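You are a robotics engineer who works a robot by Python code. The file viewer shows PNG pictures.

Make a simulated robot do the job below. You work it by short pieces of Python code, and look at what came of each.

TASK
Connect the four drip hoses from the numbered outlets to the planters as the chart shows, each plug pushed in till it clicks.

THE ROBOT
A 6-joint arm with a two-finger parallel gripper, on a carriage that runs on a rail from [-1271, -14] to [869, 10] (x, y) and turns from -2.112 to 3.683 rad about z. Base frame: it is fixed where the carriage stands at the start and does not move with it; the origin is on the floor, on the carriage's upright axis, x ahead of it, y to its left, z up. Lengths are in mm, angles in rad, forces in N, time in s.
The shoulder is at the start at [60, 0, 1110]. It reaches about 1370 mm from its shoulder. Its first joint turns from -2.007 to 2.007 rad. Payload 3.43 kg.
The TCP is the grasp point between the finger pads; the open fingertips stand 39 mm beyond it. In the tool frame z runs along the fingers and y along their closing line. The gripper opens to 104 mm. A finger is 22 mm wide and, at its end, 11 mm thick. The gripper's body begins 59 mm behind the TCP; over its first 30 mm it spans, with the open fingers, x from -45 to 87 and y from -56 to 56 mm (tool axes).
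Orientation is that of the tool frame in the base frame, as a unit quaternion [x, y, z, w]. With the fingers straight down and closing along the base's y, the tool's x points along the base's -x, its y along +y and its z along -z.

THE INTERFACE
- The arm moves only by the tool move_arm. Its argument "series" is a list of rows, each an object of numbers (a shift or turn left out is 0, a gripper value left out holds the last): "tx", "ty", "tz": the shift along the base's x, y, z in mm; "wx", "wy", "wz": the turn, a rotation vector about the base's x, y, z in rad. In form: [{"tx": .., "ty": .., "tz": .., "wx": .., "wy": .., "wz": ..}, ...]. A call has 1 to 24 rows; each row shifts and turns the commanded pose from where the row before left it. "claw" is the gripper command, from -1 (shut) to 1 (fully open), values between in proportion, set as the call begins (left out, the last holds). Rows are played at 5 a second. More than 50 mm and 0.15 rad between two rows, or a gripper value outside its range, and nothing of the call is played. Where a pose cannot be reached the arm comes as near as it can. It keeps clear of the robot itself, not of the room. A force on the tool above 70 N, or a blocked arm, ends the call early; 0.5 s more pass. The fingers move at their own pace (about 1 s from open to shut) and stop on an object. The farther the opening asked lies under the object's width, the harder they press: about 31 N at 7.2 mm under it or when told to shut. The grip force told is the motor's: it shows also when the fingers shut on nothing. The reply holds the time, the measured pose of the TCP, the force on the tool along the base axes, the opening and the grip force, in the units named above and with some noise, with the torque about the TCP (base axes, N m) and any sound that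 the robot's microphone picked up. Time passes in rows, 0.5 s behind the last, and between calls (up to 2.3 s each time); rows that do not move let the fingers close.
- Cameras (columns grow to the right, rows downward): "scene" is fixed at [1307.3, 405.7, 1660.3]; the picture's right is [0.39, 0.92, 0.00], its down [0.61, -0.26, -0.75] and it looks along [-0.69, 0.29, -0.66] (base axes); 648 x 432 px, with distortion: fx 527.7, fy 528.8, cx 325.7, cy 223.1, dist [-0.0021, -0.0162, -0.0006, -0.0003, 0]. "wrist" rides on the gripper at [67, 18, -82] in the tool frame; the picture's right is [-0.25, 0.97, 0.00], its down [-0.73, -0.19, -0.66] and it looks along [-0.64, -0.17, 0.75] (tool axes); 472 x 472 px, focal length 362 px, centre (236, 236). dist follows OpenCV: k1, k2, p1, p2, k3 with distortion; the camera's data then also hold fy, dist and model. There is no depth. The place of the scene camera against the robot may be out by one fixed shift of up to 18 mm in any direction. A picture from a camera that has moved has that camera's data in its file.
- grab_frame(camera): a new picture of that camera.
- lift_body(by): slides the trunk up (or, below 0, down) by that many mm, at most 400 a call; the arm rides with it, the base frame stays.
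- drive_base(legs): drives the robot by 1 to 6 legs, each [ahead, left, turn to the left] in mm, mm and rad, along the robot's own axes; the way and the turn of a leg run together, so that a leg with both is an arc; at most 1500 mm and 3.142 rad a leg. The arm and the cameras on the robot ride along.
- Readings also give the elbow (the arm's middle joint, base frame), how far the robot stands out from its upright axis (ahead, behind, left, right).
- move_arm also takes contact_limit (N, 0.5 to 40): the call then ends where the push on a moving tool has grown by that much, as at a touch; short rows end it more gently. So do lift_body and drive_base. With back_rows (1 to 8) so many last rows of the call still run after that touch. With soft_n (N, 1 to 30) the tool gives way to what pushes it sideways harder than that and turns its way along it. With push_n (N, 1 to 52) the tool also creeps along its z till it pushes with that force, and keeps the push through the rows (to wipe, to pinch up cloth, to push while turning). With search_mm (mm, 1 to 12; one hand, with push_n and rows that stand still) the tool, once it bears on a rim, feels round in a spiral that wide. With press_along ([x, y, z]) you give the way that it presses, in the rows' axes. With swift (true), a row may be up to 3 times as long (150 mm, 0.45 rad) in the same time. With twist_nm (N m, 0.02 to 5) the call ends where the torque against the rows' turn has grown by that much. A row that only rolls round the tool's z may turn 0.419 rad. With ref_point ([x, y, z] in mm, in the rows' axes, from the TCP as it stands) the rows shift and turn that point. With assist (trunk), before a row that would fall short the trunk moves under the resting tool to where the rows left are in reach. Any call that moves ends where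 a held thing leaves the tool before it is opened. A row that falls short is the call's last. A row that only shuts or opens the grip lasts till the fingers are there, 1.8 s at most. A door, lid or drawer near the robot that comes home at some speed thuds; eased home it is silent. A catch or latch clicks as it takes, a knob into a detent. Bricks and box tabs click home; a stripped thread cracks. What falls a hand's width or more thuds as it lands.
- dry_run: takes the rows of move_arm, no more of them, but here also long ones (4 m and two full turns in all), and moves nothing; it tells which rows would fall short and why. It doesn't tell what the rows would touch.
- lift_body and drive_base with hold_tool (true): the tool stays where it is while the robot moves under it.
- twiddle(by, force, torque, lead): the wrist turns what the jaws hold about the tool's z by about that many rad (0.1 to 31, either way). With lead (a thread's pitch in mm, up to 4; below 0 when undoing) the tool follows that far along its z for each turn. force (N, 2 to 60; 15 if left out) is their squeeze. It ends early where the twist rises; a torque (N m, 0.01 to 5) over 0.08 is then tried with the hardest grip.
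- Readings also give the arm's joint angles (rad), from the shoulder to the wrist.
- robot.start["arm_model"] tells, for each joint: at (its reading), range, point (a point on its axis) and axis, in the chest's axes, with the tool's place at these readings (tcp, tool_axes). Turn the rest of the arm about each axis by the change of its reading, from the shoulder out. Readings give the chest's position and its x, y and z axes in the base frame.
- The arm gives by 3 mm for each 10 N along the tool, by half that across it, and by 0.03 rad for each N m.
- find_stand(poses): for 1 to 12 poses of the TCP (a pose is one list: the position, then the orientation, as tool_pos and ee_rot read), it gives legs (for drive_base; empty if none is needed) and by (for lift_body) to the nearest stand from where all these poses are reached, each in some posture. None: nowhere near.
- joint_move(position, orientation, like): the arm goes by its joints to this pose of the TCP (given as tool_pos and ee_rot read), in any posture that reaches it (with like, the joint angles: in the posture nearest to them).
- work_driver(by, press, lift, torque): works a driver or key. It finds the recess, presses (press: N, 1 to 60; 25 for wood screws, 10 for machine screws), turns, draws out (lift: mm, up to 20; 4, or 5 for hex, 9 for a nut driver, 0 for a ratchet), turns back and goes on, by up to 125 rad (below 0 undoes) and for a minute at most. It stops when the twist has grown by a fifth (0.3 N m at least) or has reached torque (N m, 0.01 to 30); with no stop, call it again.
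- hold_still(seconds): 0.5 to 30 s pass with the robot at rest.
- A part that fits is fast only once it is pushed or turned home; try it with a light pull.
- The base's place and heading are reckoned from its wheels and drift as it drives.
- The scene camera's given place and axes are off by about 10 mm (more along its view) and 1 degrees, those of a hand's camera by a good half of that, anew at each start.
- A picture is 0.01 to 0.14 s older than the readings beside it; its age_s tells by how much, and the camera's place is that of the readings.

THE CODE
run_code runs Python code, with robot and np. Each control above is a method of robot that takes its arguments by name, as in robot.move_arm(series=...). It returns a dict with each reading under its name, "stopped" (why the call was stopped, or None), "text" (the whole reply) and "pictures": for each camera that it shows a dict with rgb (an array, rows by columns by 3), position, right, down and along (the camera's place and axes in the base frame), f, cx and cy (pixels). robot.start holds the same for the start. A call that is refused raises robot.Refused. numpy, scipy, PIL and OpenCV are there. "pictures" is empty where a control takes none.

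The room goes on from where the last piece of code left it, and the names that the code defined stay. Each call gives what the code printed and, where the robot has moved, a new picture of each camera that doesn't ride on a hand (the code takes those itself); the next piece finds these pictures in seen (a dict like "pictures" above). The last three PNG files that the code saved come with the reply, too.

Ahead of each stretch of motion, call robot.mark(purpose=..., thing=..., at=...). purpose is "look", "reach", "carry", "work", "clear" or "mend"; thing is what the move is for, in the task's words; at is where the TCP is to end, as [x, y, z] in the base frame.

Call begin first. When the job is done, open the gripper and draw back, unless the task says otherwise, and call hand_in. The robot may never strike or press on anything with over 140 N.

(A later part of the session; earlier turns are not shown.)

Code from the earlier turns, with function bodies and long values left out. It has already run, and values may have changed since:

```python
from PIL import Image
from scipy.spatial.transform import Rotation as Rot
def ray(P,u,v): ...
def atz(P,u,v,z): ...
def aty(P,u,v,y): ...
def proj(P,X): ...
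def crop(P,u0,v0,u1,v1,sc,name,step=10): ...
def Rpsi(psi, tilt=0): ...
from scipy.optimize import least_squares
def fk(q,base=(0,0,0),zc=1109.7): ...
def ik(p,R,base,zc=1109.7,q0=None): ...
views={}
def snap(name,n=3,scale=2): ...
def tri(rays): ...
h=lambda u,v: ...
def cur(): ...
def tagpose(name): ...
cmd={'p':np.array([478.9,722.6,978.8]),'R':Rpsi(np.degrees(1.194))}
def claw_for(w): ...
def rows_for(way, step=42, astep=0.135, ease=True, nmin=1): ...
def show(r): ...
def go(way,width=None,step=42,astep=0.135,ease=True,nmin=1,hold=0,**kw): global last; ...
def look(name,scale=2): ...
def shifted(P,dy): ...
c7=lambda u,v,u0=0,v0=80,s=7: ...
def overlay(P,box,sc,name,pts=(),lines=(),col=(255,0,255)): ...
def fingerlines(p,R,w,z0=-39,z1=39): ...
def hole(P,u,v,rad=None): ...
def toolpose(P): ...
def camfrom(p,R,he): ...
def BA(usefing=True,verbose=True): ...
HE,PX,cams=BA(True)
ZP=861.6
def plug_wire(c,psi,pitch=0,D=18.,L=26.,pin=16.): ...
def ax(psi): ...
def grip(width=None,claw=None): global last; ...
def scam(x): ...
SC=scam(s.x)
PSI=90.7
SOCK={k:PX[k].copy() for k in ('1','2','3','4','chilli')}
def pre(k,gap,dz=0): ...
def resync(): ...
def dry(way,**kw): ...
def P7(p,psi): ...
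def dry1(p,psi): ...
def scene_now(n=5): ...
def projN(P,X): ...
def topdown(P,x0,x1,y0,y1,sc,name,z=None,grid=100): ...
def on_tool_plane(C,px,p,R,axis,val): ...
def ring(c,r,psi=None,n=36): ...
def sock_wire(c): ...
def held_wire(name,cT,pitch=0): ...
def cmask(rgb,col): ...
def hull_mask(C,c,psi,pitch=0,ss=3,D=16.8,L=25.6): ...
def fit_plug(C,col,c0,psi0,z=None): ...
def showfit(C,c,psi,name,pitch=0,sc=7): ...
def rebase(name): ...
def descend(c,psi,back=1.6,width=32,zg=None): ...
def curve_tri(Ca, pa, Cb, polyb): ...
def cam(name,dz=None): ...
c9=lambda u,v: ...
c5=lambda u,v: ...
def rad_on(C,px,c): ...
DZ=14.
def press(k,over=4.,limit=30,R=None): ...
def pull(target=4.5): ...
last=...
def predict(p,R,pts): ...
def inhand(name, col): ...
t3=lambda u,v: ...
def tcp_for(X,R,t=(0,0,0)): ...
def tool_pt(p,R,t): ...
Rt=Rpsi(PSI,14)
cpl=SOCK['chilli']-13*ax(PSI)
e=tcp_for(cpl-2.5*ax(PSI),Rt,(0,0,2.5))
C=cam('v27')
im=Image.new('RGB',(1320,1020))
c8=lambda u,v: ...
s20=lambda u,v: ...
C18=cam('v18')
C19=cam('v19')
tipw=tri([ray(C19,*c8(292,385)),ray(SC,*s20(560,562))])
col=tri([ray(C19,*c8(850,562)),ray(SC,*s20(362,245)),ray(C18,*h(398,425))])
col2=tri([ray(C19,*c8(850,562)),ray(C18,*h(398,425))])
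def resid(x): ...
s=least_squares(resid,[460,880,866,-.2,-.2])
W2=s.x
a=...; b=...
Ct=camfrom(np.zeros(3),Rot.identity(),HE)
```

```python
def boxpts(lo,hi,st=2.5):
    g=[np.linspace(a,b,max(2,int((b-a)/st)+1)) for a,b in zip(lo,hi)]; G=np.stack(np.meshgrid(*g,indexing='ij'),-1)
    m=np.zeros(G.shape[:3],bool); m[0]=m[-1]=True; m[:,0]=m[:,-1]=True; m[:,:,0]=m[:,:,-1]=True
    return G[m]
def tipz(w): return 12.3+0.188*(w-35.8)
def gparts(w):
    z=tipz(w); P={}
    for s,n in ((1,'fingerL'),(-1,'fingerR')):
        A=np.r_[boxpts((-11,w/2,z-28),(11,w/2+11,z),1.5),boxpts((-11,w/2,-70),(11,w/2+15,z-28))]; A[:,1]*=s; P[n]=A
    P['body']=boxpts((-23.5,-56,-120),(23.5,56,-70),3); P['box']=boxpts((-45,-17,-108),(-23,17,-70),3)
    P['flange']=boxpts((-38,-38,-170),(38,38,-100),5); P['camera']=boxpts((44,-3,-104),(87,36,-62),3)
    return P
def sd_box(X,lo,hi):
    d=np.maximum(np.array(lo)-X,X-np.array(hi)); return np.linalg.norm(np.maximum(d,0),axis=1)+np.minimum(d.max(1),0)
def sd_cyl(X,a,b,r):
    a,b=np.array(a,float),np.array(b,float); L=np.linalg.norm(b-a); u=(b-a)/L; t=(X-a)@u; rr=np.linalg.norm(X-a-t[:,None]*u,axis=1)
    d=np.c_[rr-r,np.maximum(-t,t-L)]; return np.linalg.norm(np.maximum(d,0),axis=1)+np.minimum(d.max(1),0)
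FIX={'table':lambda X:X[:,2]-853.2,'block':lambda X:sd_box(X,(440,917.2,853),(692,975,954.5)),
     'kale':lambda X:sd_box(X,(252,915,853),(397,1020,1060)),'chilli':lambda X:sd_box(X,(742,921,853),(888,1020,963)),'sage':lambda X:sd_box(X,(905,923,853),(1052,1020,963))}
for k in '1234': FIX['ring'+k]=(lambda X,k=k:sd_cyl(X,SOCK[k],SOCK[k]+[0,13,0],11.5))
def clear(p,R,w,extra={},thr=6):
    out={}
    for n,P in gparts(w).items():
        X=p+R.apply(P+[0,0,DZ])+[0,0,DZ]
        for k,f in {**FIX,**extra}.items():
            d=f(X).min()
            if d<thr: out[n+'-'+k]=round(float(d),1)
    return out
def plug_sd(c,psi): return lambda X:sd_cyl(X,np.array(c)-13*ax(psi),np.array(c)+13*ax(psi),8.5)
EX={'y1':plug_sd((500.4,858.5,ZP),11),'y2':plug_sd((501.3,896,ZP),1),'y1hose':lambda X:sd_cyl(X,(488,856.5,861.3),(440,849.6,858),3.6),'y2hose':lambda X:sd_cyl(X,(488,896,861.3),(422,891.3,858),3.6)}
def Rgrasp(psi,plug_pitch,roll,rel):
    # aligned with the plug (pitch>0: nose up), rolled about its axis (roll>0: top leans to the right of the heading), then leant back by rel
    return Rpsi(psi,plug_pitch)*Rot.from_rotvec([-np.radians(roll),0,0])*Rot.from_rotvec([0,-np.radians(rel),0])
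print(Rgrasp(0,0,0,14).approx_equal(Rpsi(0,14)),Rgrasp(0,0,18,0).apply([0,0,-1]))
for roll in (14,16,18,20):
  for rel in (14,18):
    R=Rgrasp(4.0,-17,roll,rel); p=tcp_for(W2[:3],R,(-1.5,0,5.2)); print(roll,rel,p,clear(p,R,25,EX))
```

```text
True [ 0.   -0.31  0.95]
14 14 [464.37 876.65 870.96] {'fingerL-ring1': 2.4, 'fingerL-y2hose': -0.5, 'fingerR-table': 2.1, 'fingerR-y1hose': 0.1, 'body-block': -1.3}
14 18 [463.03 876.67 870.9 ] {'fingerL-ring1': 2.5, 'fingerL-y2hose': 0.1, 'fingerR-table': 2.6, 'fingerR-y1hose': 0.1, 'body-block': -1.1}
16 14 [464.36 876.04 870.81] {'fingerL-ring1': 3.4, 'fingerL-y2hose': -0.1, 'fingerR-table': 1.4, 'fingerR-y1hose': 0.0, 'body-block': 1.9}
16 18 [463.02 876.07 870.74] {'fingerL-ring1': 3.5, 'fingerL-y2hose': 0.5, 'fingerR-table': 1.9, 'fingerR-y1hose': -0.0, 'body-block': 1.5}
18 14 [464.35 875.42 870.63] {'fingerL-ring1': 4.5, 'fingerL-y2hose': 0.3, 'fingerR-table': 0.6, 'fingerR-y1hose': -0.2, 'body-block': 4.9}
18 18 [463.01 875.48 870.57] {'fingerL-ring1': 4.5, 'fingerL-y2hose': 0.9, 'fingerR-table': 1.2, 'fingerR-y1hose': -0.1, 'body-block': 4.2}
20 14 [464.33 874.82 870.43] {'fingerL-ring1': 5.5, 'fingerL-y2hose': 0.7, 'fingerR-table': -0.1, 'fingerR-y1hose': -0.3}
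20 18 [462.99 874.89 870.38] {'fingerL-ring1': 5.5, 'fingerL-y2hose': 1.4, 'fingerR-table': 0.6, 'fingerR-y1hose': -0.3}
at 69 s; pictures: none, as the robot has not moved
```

```python
def path_clear(way,w,extra={},thr=4,**kw):
    rows=rows_for(way,**kw); p=cmd['p'].copy(); R=cmd['R']; res=[]
    for i,r in enumerate(rows):
        for k in range(2):
            p=p+np.array([r['tx'],r['ty'],r['tz']])/2; R=Rot.from_rotvec(np.array([r['wx'],r['wy'],r['wz']])/2)*R
        c=clear(p,R,w,extra,thr)
        if c: res.append((i,c))
    return res
Rw=Rgrasp(4.0,-17,17,17); gw=tcp_for(W2[:3],Rw,(-1.5,0,5.2)); hov=gw-38*Rw.apply([0,0,1]); print(gw,hov)
p0=cmd['p'].copy()
way=[(p0-32*cmd['R'].apply([0,0,1]),cmd['R']),((660,825,962),Rot.from_rotvec((Rw*cmd['R'].inv()).as_rotvec()*.45)*cmd['R']),(hov+[14,-10,26],Rw),(hov,Rw)]
pc=path_clear(way,26,EX); t=dry(way); print(pc,t)
if not pc and 'every row' in t:
    robot.mark(purpose='clear',thing='red hose plug in the chilli planter',at=list(map(float,way[0][0])))
    grip(width=26)
    robot.mark(purpose='reach',thing='white hose plug',at=list(map(float,hov)))
    go(way,hold=1); look('v30'); C=cam('v30')
    u,v=proj(C,W2[:3]); overlay(C,(int(u-90),int(v-80),int(u+90),int(v+90)),6,'a.png',lines=plug_wire(W2[:3],np.degrees(W2[3]),np.degrees(W2[4]),D=17)+plug_wire(np.array([500.4,858.5,ZP]),11,D=17)+plug_wire(np.array([501.3,896,ZP]),1,D=17))
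```

```text
[463.35 875.76 870.68] [463.63 865.13 907.16]
[] every row is in reach
t 69.7 pos [814.9 890.1 899.1] err [-0.26  1.79 -0.71] rot err(deg) [ 0.13  0.08 -0.04] F [0.2, -0.9, 0.0] M [-0.03, 0.02, -0.03] w 25.6 g 0.1 stop None ['mean force: [-0.51, 0.55, -0.13]', "joints allow a turn about the tool's z of: [3.665, -2.269]"]
t 73.8 pos [463.1 865.3 905.4] err [-0.53  0.17 -1.76] rot err(deg) [ 0.19 -0.35  0.03] F [0.0, 0.4, 0.4] M [0.01, -0.03, 0.0] w 25.6 g 0.0 stop None ["joints allow a turn about the tool's z of: [1.396, -4.538]"]
v30 cam in cmd tool frame [ 67.24  16.77 -80.75]
at 74 s; pictures: scene, v30.png, a.png
```

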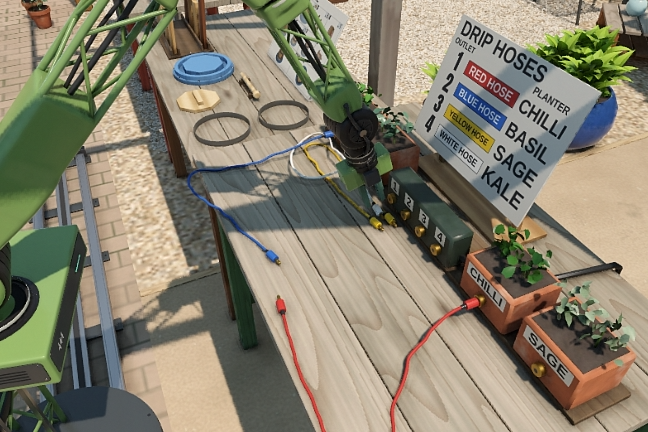

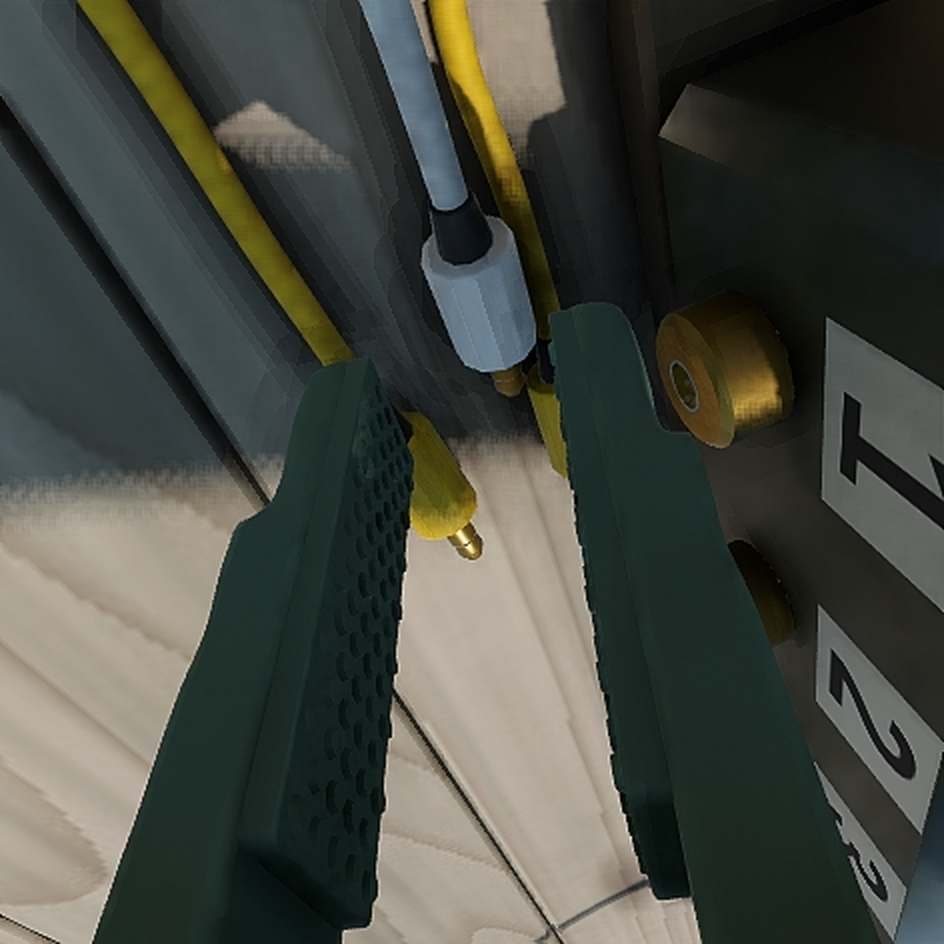

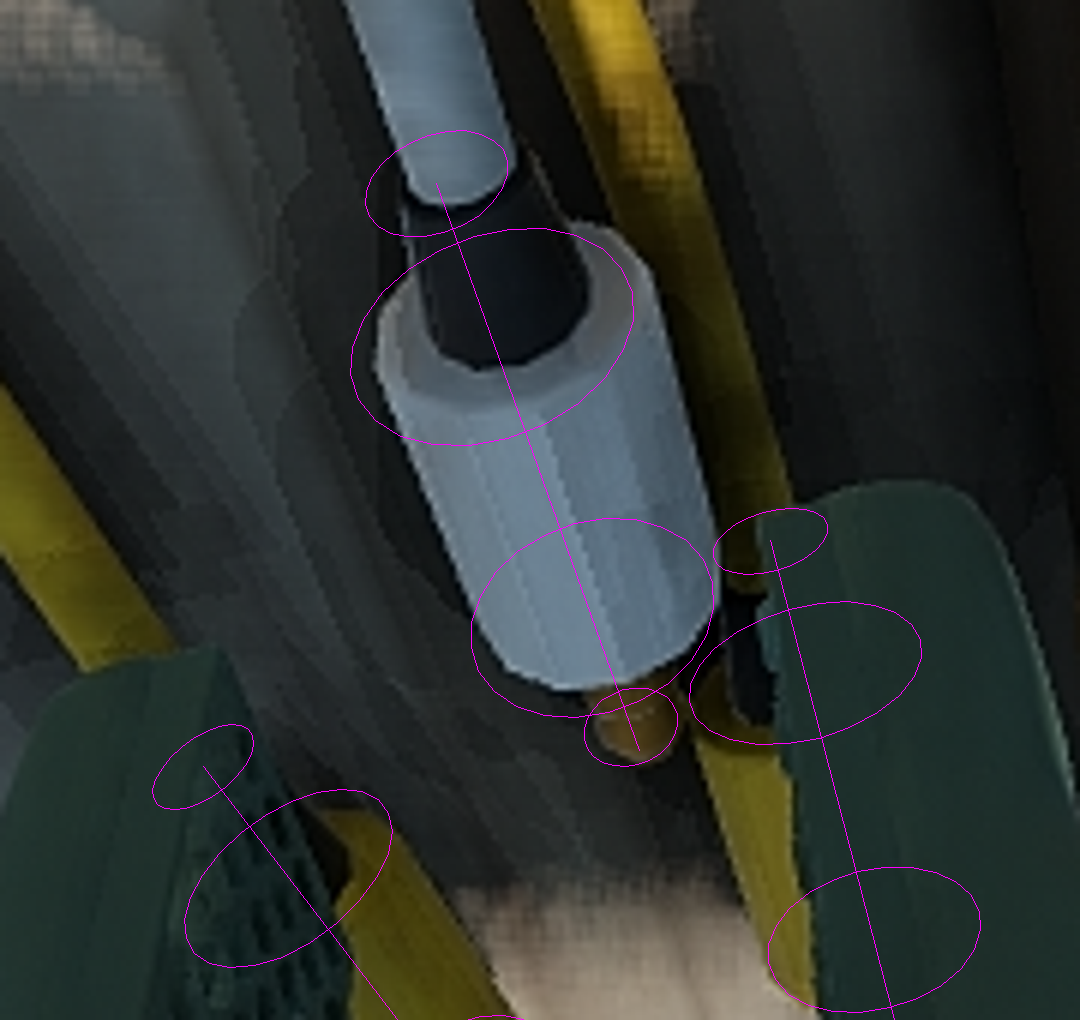

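```python
C30=cam('v30'); u0,v0=int(u-90),int(v-80); c6=lambda a,b:(u0+a/6-.5,v0+b/6-.5)
def resid2(x):
    c=x[:3]; a=np.array([np.cos(x[3])*np.cos(x[4]),np.sin(x[3])*np.cos(x[4]),np.sin(x[4])])
    return np.r_[resid(x)*.7,proj(C30,c-13*a)-c6(514,316),proj(C30,c+13*a)-c6(600,603),proj(C30,c+27.5*a)-c6(638,728),proj(C30,c-23*a)-c6(462,160)]
s=least_squares(resid2,W2); W2=s.x; print(W2[:3],np.degrees(W2[3:]),s.fun[-8:])
rebase('v30')
Rw=Rgrasp(np.degrees(W2[3]),np.degrees(W2[4]),17,17); gw=tcp_for(W2[:3],Rw,(-1.5,0,5.0)); print(gw,clear(gw,Rw,25.6,EX))
robot.mark(purpose='reach',thing='white hose plug',at=list(map(float,gw)))
go([(gw-20*Rw.apply([0,0,1]),Rw),(gw,Rw)],step=6,contact_limit=5)
if last['stopped'] is None: grip(claw=-1)
look('v31');
```

```text
[464.38 882.41 865.1 ] [  3.12 -16.84] [-1.   -1.22 -0.13 -0.23  0.23  0.45  0.35  1.26]
rebase [-0.13  0.05 -1.36]
[462.88 877.14 869.36] {'fingerL-ring1': 2.3, 'fingerL-y2hose': -0.7, 'fingerR-table': -0.0, 'fingerR-y1hose': 0.6, 'body-block': 1.3}
t 76.3 pos [461.7 877.6 870.2] err [-1.18  0.46  0.84] rot err(deg) [ 0.06 -0.15 -0.12] F [-0.2, 0.3, -0.1] M [-0.02, 0.03, 0.01] w 25.6 g 0.1 stop stopped in row 8: the force on the tool changed by as much as was asked; the commanded pose now lies on the row's line, as far along as the tool got ["joints allow a turn about the tool's z of: [1.396, -4.712]", "stopped in row 8: the force on the tool changed by as much as was asked; the commanded pose now lies on the row's line, as far along as the tool got"]
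v31 cam in cmd tool frame [ 66.64  18.15 -82.64]
at 76 s; pictures: scene, v31.png
```

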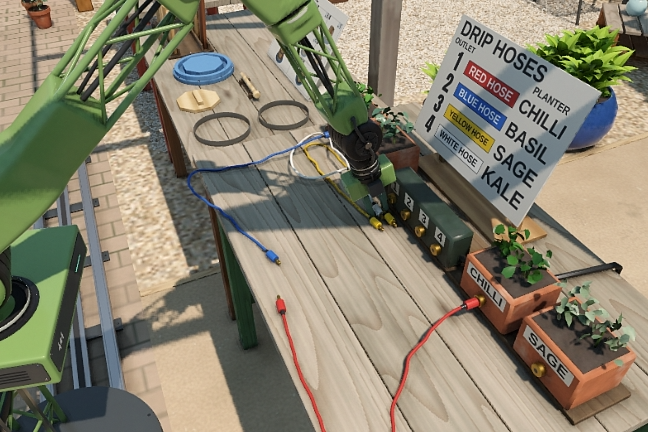

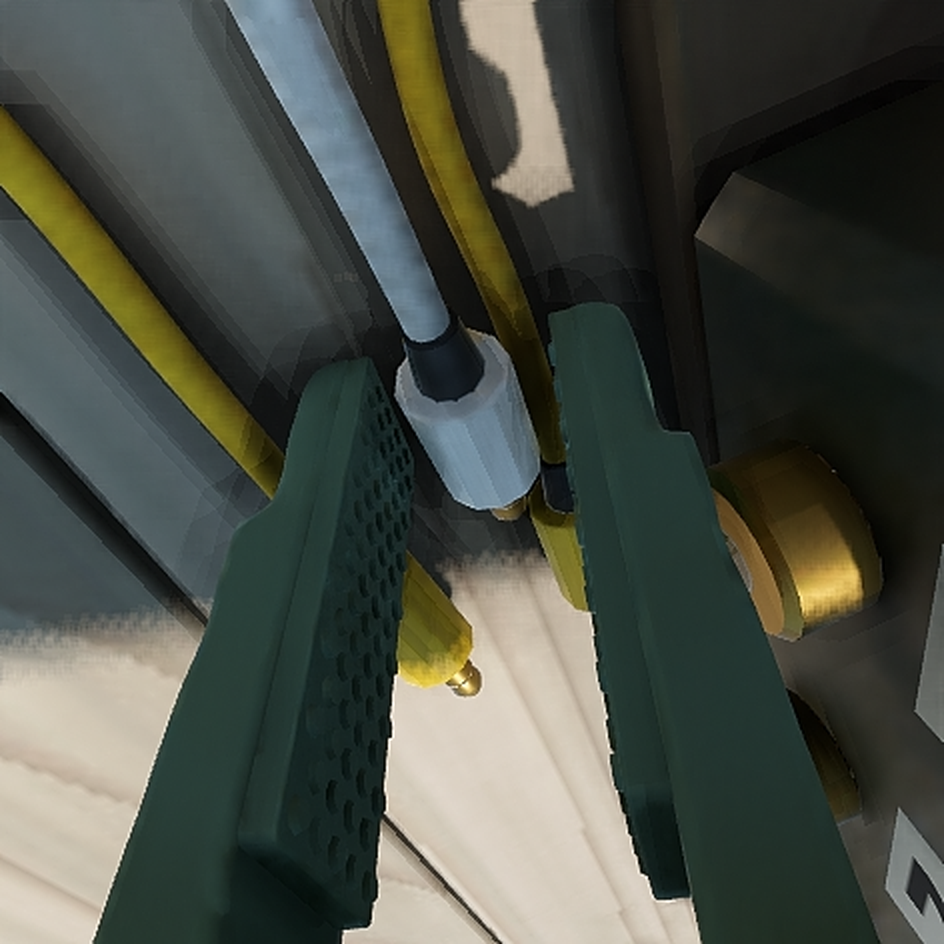

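```python
rebase('v31')
grip(claw=-1); look('v32')
assert 15.5<last['width']<18.5
robot.mark(purpose='carry',thing='white hose plug to outlet 4',at=[663,860,900])
p0=cmd['p'].copy(); zt=Rw.apply([0,0,1])
way=[(p0-26*zt,Rw),((482,825,928),Rpsi(-6,6))]
print(path_clear(way,17,thr=0,step=20),dry(way,step=20))
go(way,step=20); look('v33'); Sn=scene_now(); crop(Sn,270,110,420,260,8,'a.png')
```

```text
rebase [-0.33  0.47  0.87]
t 76.8 pos [461.6 877.4 870.2] err [-0.95 -0.21 -0.03] rot err(deg) [ 0.06 -0.15 -0.12] F [0.4, -0.3, -0.4] M [0.03, -0.02, 0.0] w 17.4 g 31.2 stop None ['mean force: [0.12, 0.06, 0.41]', "joints allow a turn about the tool's z of: [1.396, -4.712]"]
v32 cam in cmd tool frame [ 66.32  17.39 -82.02]
[] every row is in reach
t 78.6 pos [482.1 824.1 929.4] err [ 0.1 -0.9  1.4] rot err(deg) [ 0.44  0.01 -0.18] F [0.4, -0.1, 0.0] M [0.02, 0.04, 0.03] w 17.0 g 30.2 stop None ["joints allow a turn about the tool's z of: [1.047, -4.887]"]
v33 cam in cmd tool frame [ 65.58  17.47 -83.31]
at 79 s; pictures: scene, v32.png, v33.png, a.png
```

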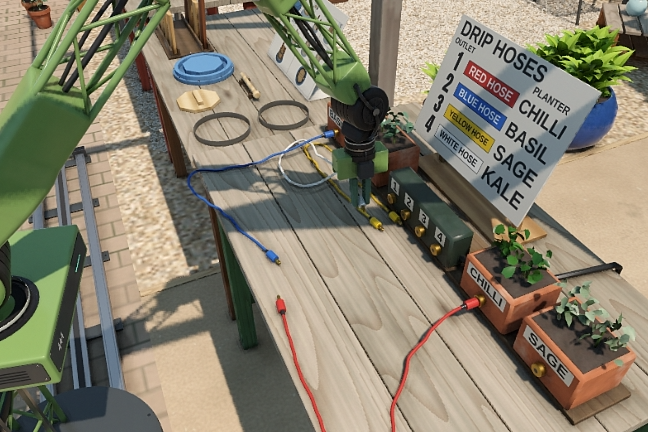

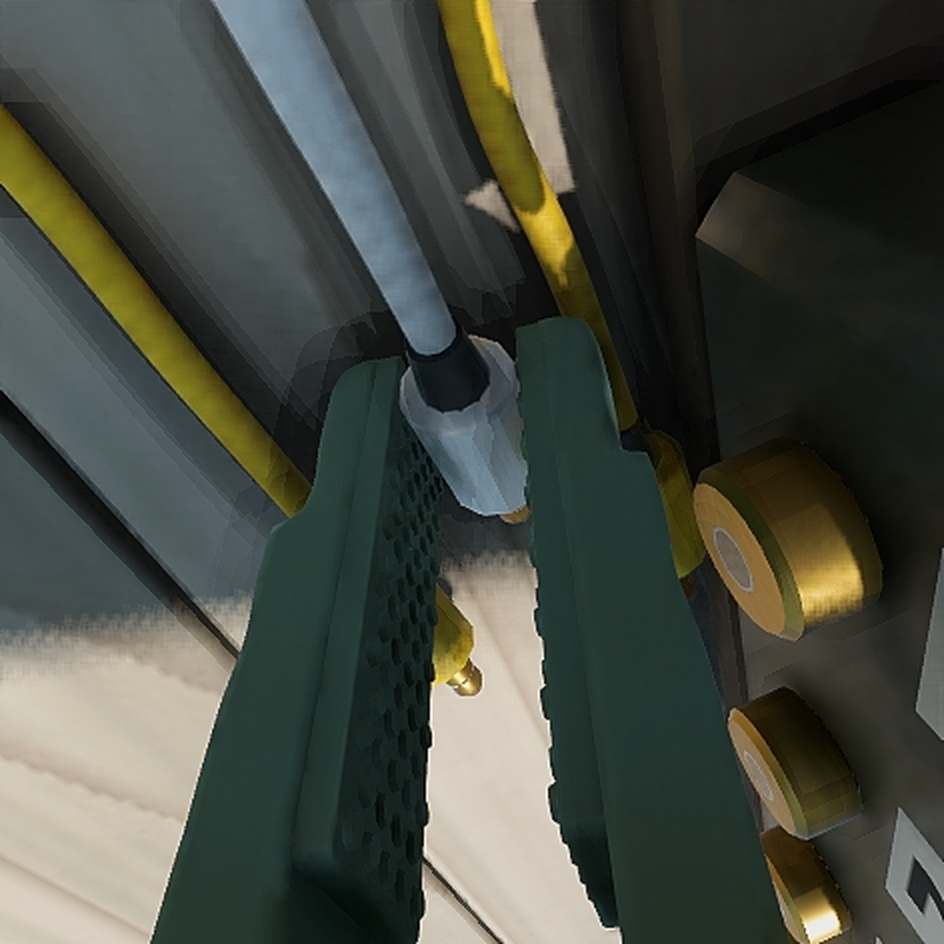

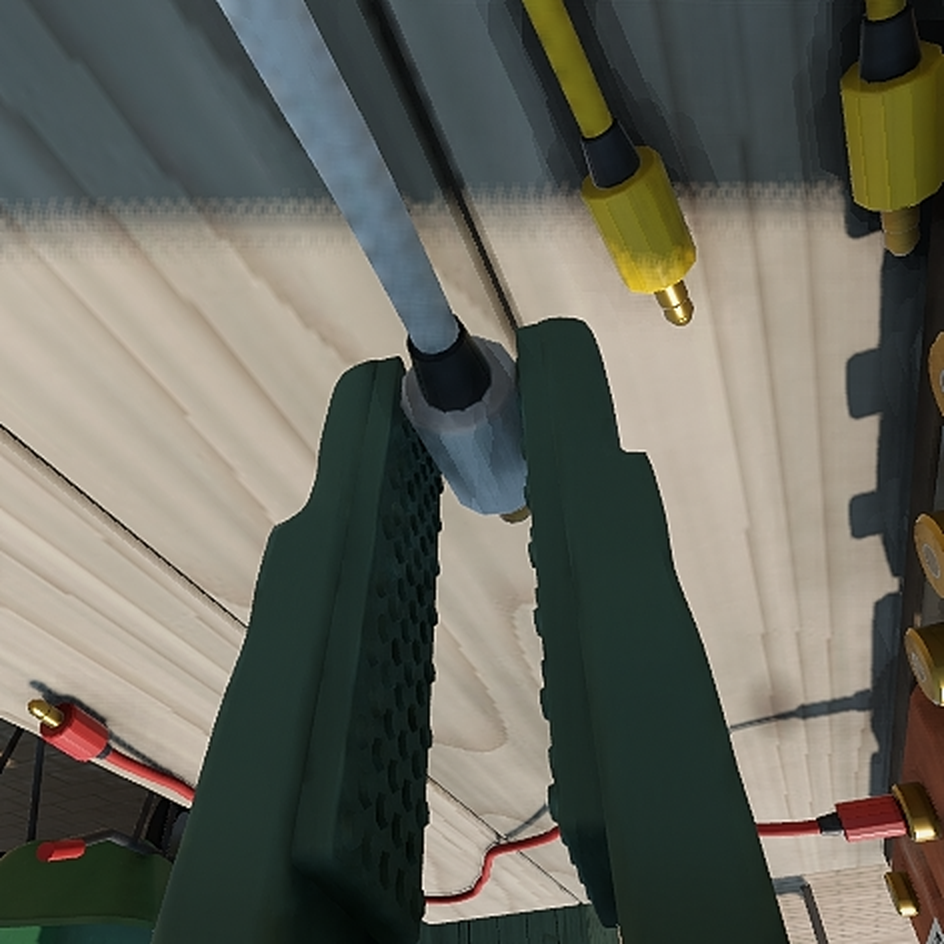

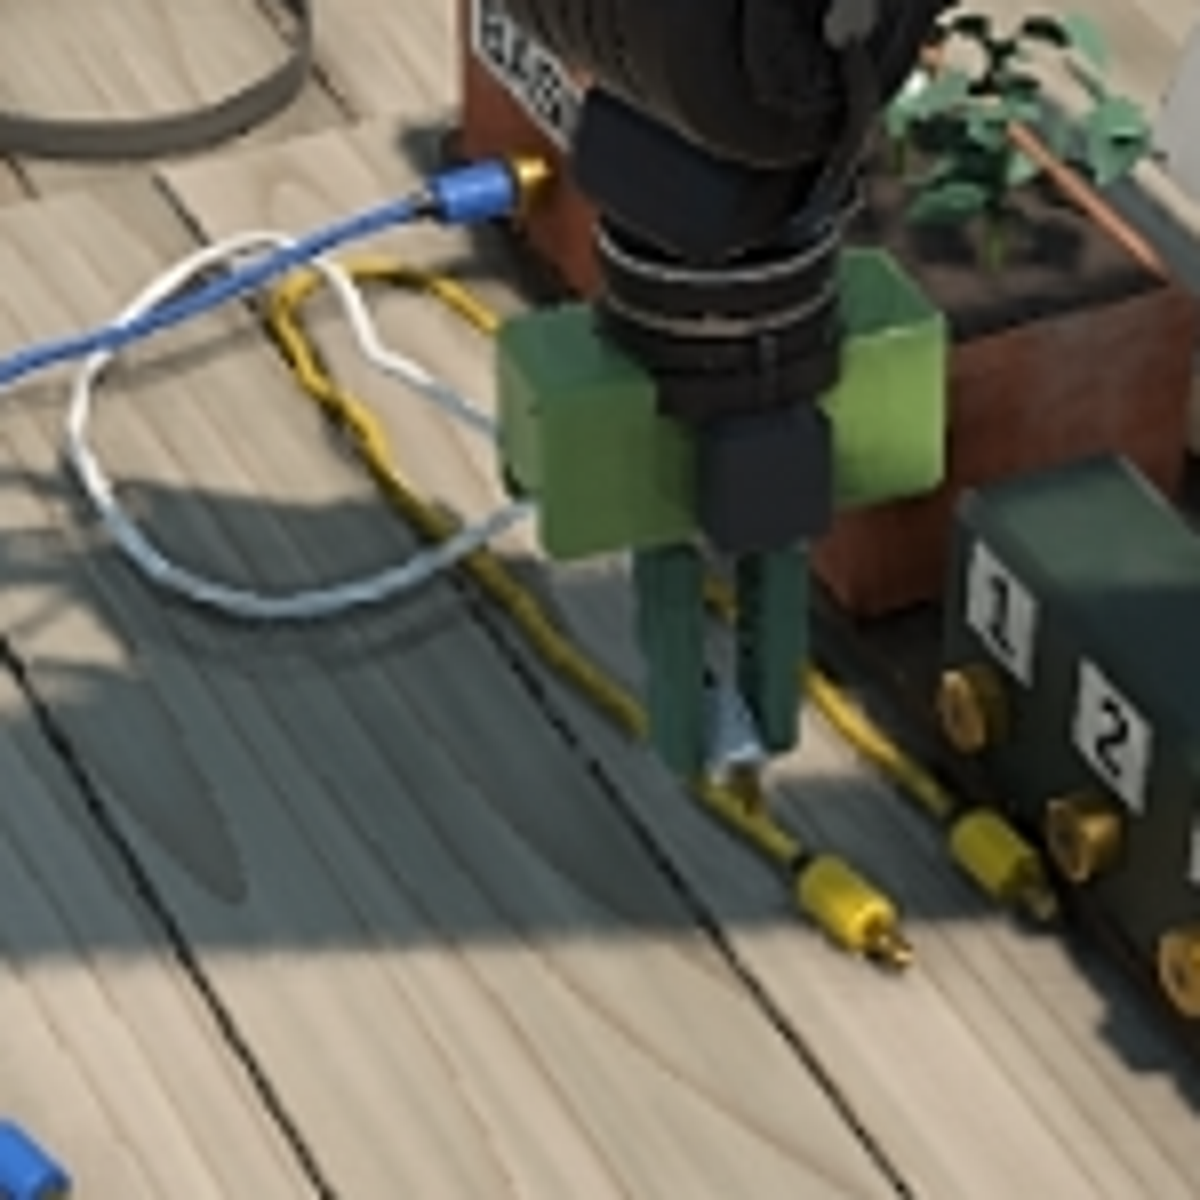

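```python
robot.mark(purpose='mend',thing='white hose, draw out its curl on the way to outlet 4',at=[590,665,1005])
way=[((530,745,945),Rpsi(-18,14)),((590,665,1005),Rpsi(-25,20))]
t=dry(way,step=26); print(t)
if 'every row' in t:
    go(way,step=26); Sn=scene_now(); crop(Sn,170,90,430,300,5,'a.png')
C33=cam('v33')
print('y2',[atz(C33,*h(*p),ZP) for p in [(888,12),(892,68),(895,200),(901,250)]])
print('y1',[atz(C33,*h(*p),ZP) for p in [(598,128),(622,172),(660,272),(682,320)]])
```

```text
every row is in reach
t 80.9 pos [ 589.5  663.4 1005.3] err [-0.5 -1.6  0.3] rot err(deg) [ 0.33 -0.37  0.09] F [1.1, -0.5, -1.0] M [0.02, -0.01, 0.04] w 17.0 g 30.5 stop None ["joints allow a turn about the tool's z of: [0.524, -5.236]"]
y2 [array([478.06, 907.15, 861.6 ]), array([488.14, 908.18, 861.6 ]), array([516.2 , 909.78, 861.6 ]), array([529.44, 911.55, 861.6 ])]
y1 [array([478.27, 854.9 , 861.6 ]), array([488.52, 857.34, 861.6 ]), array([514.33, 860.34, 861.6 ]), array([529.33, 862.88, 861.6 ])]
at 81 s; pictures: scene, a.png
```

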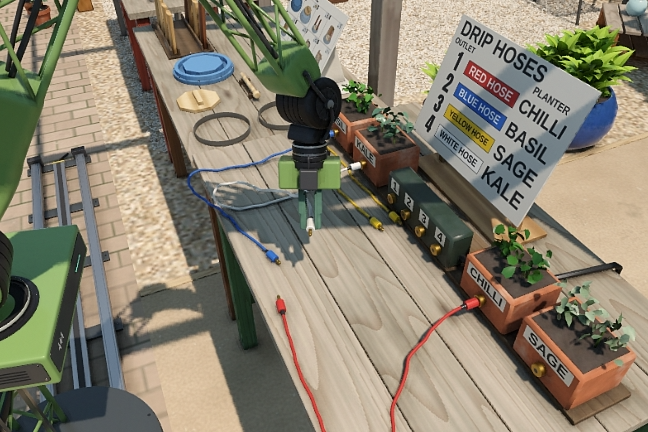

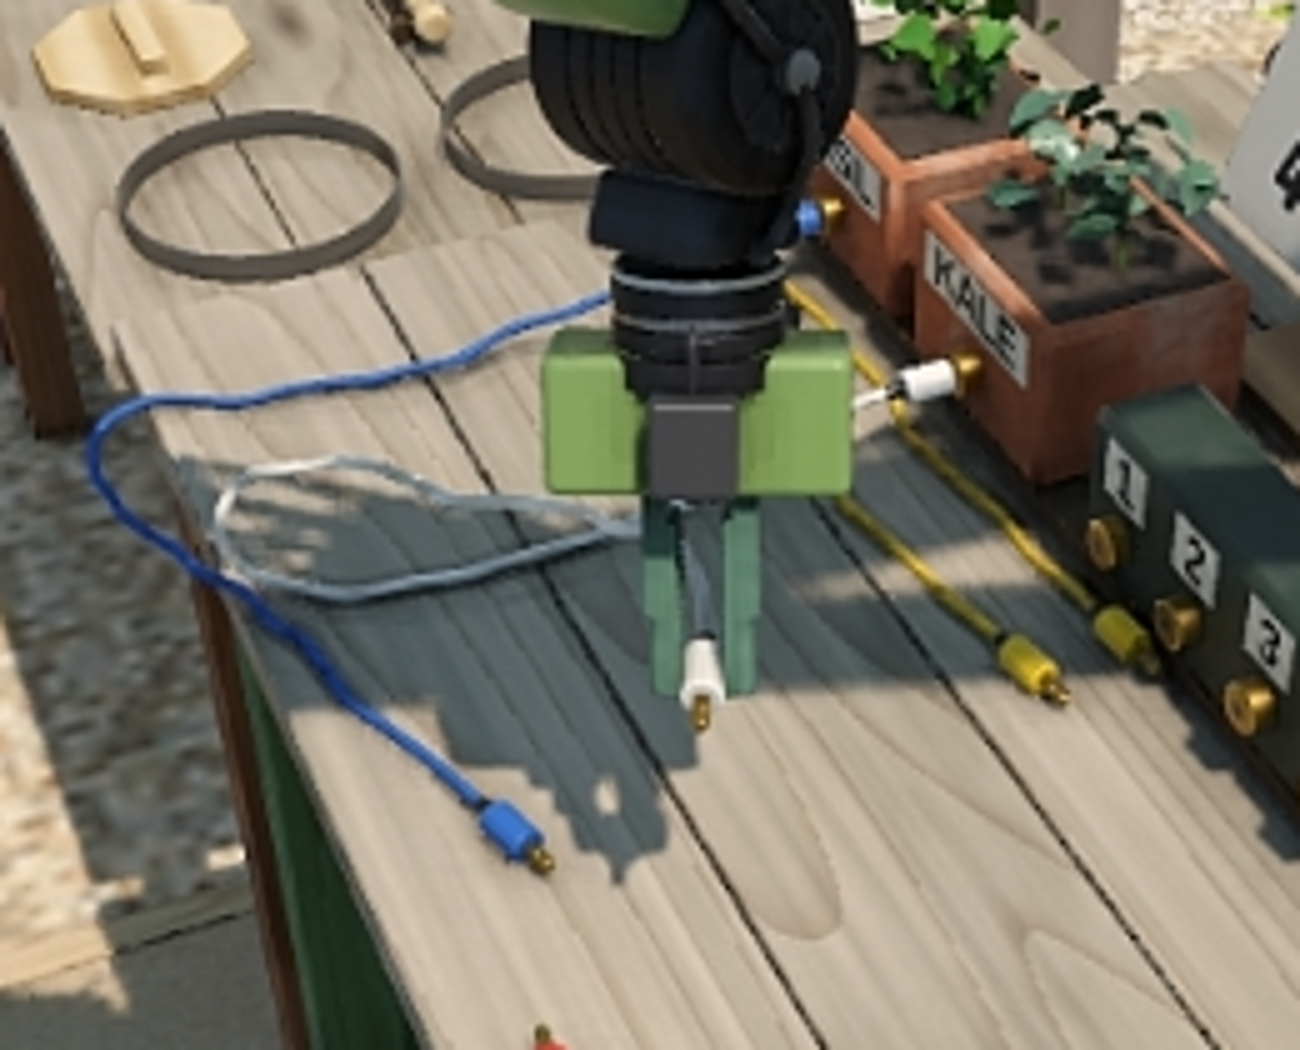

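```python
robot.mark(purpose='carry',thing='white hose plug to outlet 4',at=[663,850,900])
way=[((650,670,1000),Rpsi(20,18)),((668,745,965),Rpsi(70,17))]
t=dry(way,step=30); print(t)
if 'every row' in t:
    go(way,step=30); look('v34'); Sn=scene_now(); crop(Sn,170,100,480,360,4,'a.png')
```

```text
every row is in reach
t 84.1 pos [667.7 743.9 967.4] err [-0.3 -1.1  2.4] rot err(deg) [ 0.63  0.19 -0.21] F [0.0, 0.3, 0.5] M [0.04, 0.0, -0.03] w 17.0 g 30.9 stop None ["joints allow a turn about the tool's z of: [2.793, -3.142]"]
v34 cam in cmd tool frame [ 66.81  16.6  -83.48]
at 84 s; pictures: scene, v34.png, a.png
```

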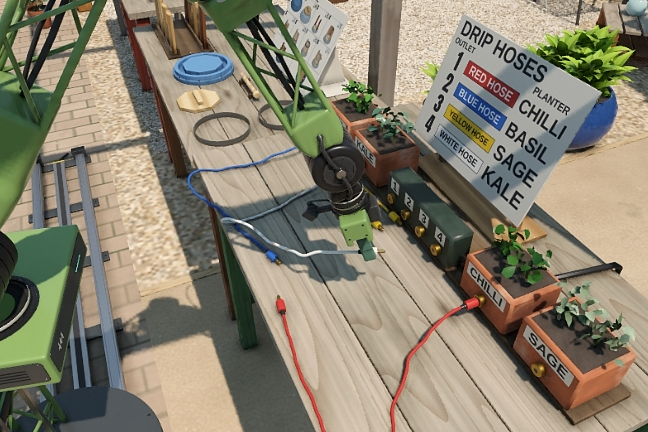

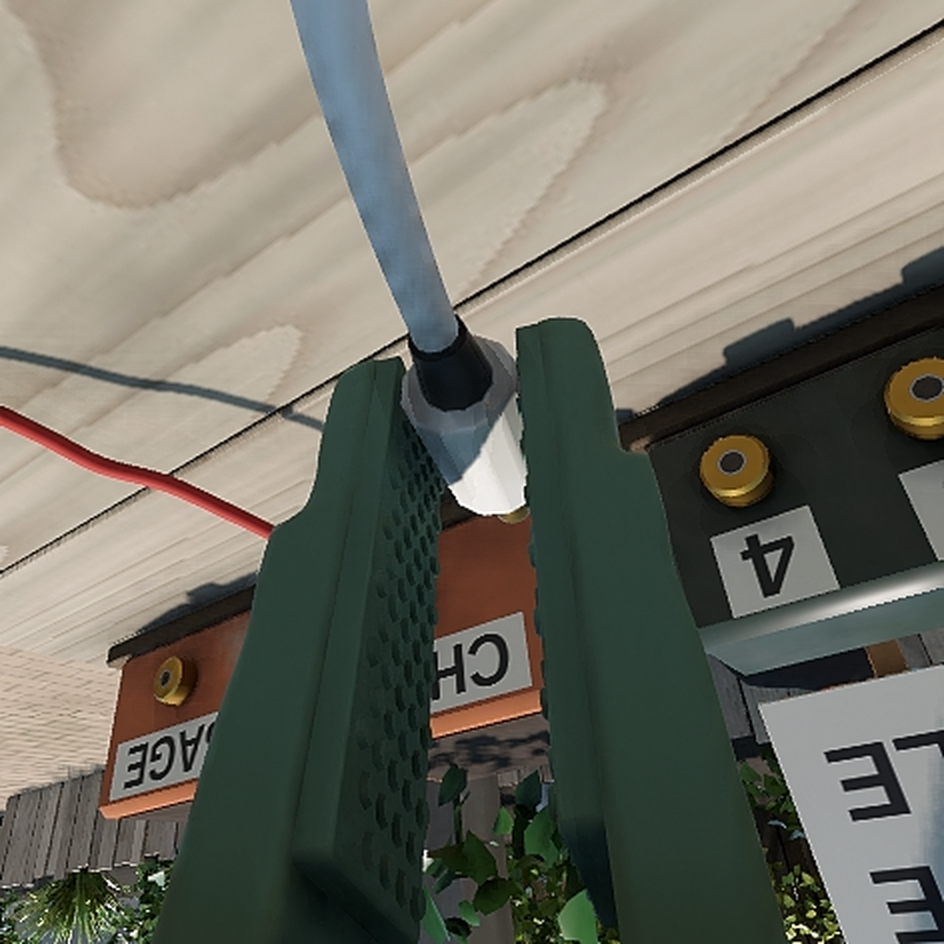

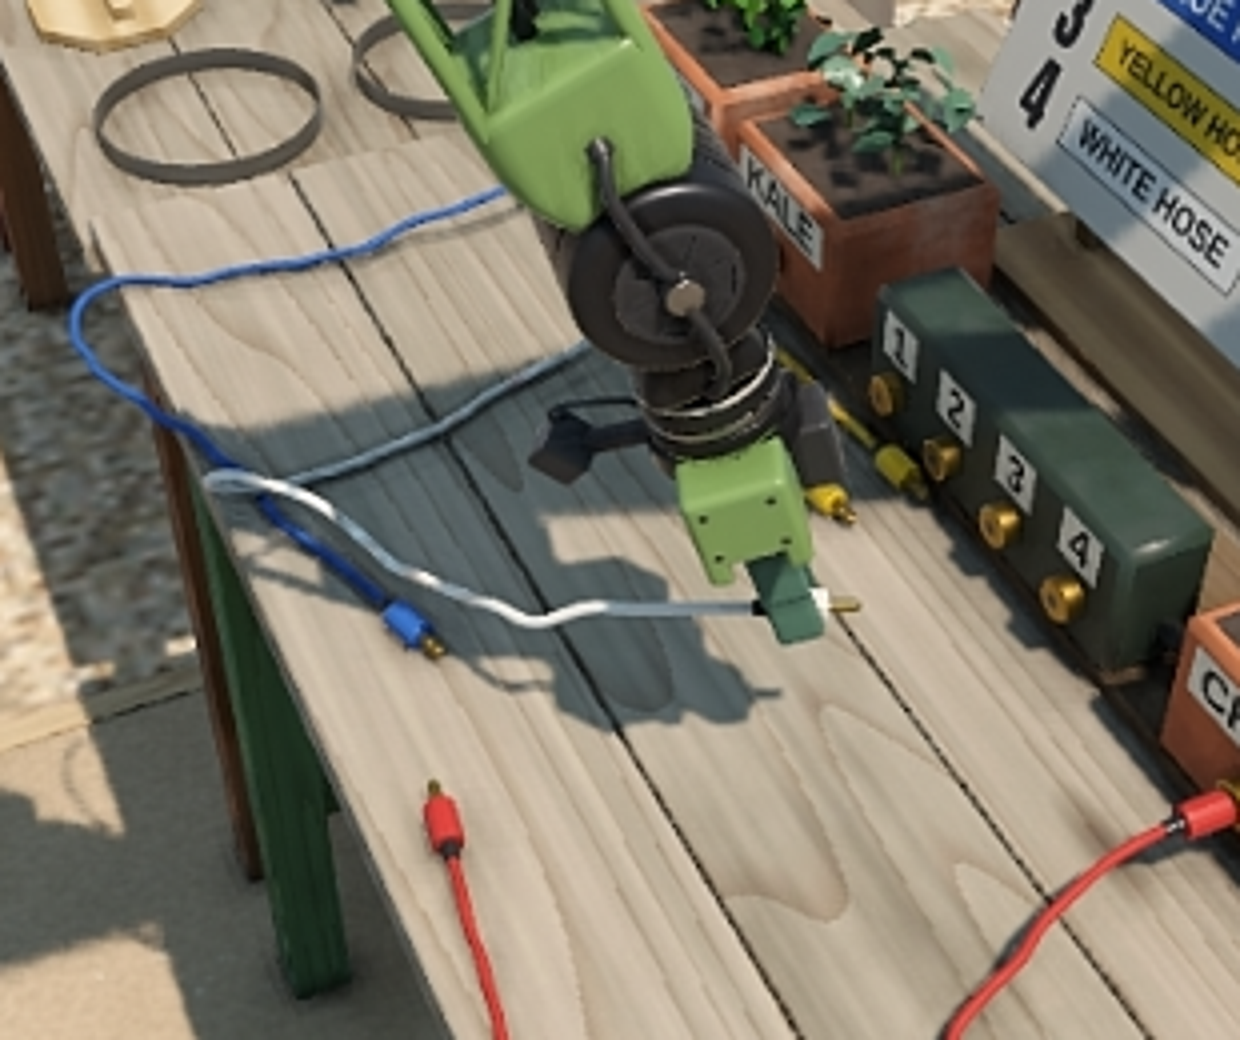

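```python
def held_pose(p,R,hT):
    # hT: x,z of the plug's centre in the tool frame, and its nose-down angle against the tool
    a=R.apply([-np.cos(np.radians(hT[2])),0,np.sin(np.radians(hT[2]))]); c=tool_pt(p,R,(hT[0],0,hT[1]))
    return c,np.degrees(np.arctan2(a[1],a[0])),np.degrees(np.arcsin(a[2]))
def wire_held(name,hT):
    c,psi,pt=held_pose(*toolpose(views[name]),hT); return plug_wire(c,psi,pt,D=16.6,L=25)
p,R=toolpose(views['v31']); print('expected',R.inv().apply(W2[:3]-p-[0,0,DZ])-[0,0,DZ])
hT=(-2.8,3.8,17)
C=cam('v34'); overlay(C,(185,140,290,275),8,'a.png',lines=wire_held('v34',hT))
overlay(Sn,(335,232,395,267),20,'b.png',lines=wire_held('v34',hT))
overlay(cam('v8'),(185,140,290,290),7,'c.png',lines=wire_held('v8',(-1.3,5.0,0)))
for k,px in (('4',h(732,461)),('3',h(930,388)),('sage',h(165,680))):
    q=hole(views['v34'],*px); print(k,atz(C,*q,898.2),aty(C,*q,SOCK[k][1]),SOCK[k])
```

```text
expected [-1.82 -0.73  5.71]
4 [662.57 908.67 898.2 ] [662.47 908.   898.57] [662.7  908.   897.48]
hole fail 464.5 193.5
3 [599.44 908.66 898.2 ] [599.68 906.52 899.38] [600.06 906.52 898.4 ]
sage [981.75 911.72 898.2 ] [981.12 911.3  898.43] [978.5 911.3 897.5]
at 84 s; pictures: a.png, b.png, c.png
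```

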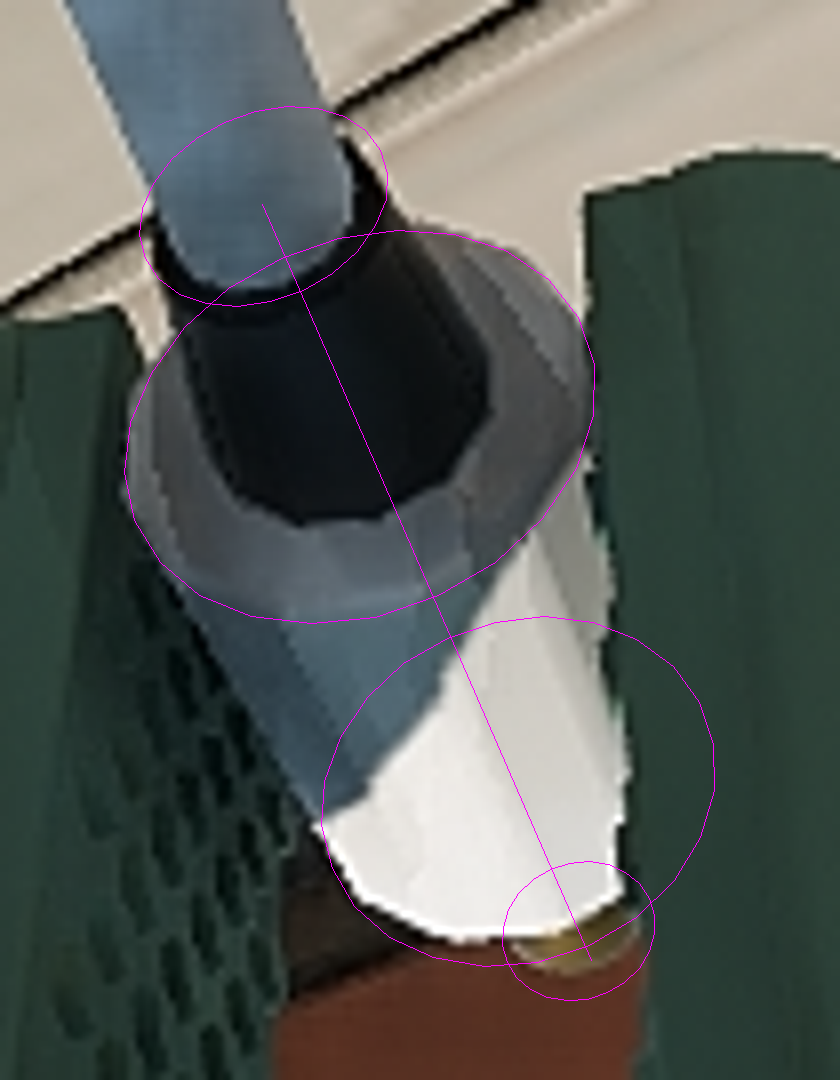

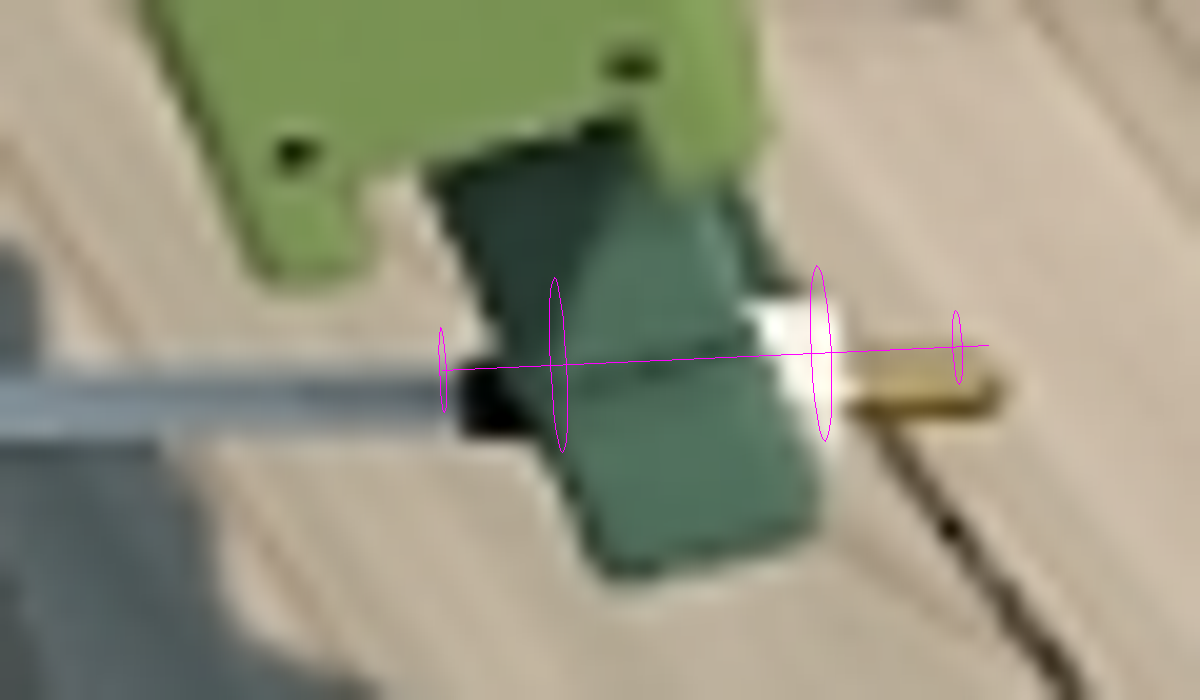

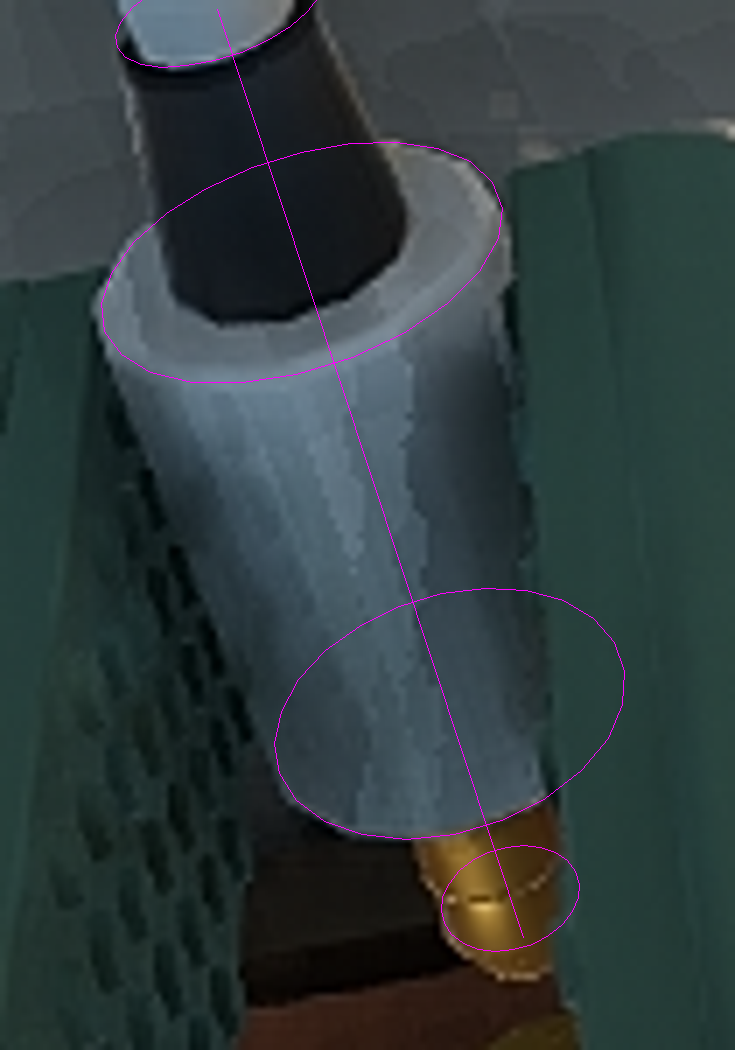

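```python
def sockpose(k,gap,hT):
    R=Rpsi(PSI,hT[2]); return tcp_for(SOCK[k]-(gap+29)*ax(PSI),R,(hT[0],0,hT[1])),R
hT=(-3.5,5.2,19.7); SOCK['4']=np.array([662.5,908.1,897.9])
rebase('v34')
e,Re=sockpose('4',13,hT); print(e)
robot.mark(purpose='carry',thing='white hose plug to outlet 4',at=list(map(float,e)))
way=[(e+[1,-40,14],Rpsi(87,19.5)),(e,Re)]
t=dry(way,step=28); print(t)
if 'every row' in t:
    go(way,step=28,hold=1); look('v35'); Sn=scene_now(); topdown(Sn,0,1100,430,1000,1.4,'a.png')
    C=cam('v35'); overlay(C,(185,140,320,320),6,'b.png',lines=wire_held('v35',hT)+sock_wire(SOCK['4']))
```

```text
rebase [ 0.34 -0.61  2.31]
[663.13 856.34 900.8 ]
every row is in reach
t 85.9 pos [660.7 857.  900.3] err [-2.43  0.66 -0.5 ] rot err(deg) [0.09 0.12 0.06] F [0.9, -0.3, -0.1] M [0.02, -0.01, -0.01] w 17.0 g 31.5 stop None ["joints allow a turn about the tool's z of: [3.84, -2.269]"]
v35 cam in cmd tool frame [ 65.72  18.63 -81.42]
at 86 s; pictures: scene, v35.png, a.png, b.png
```

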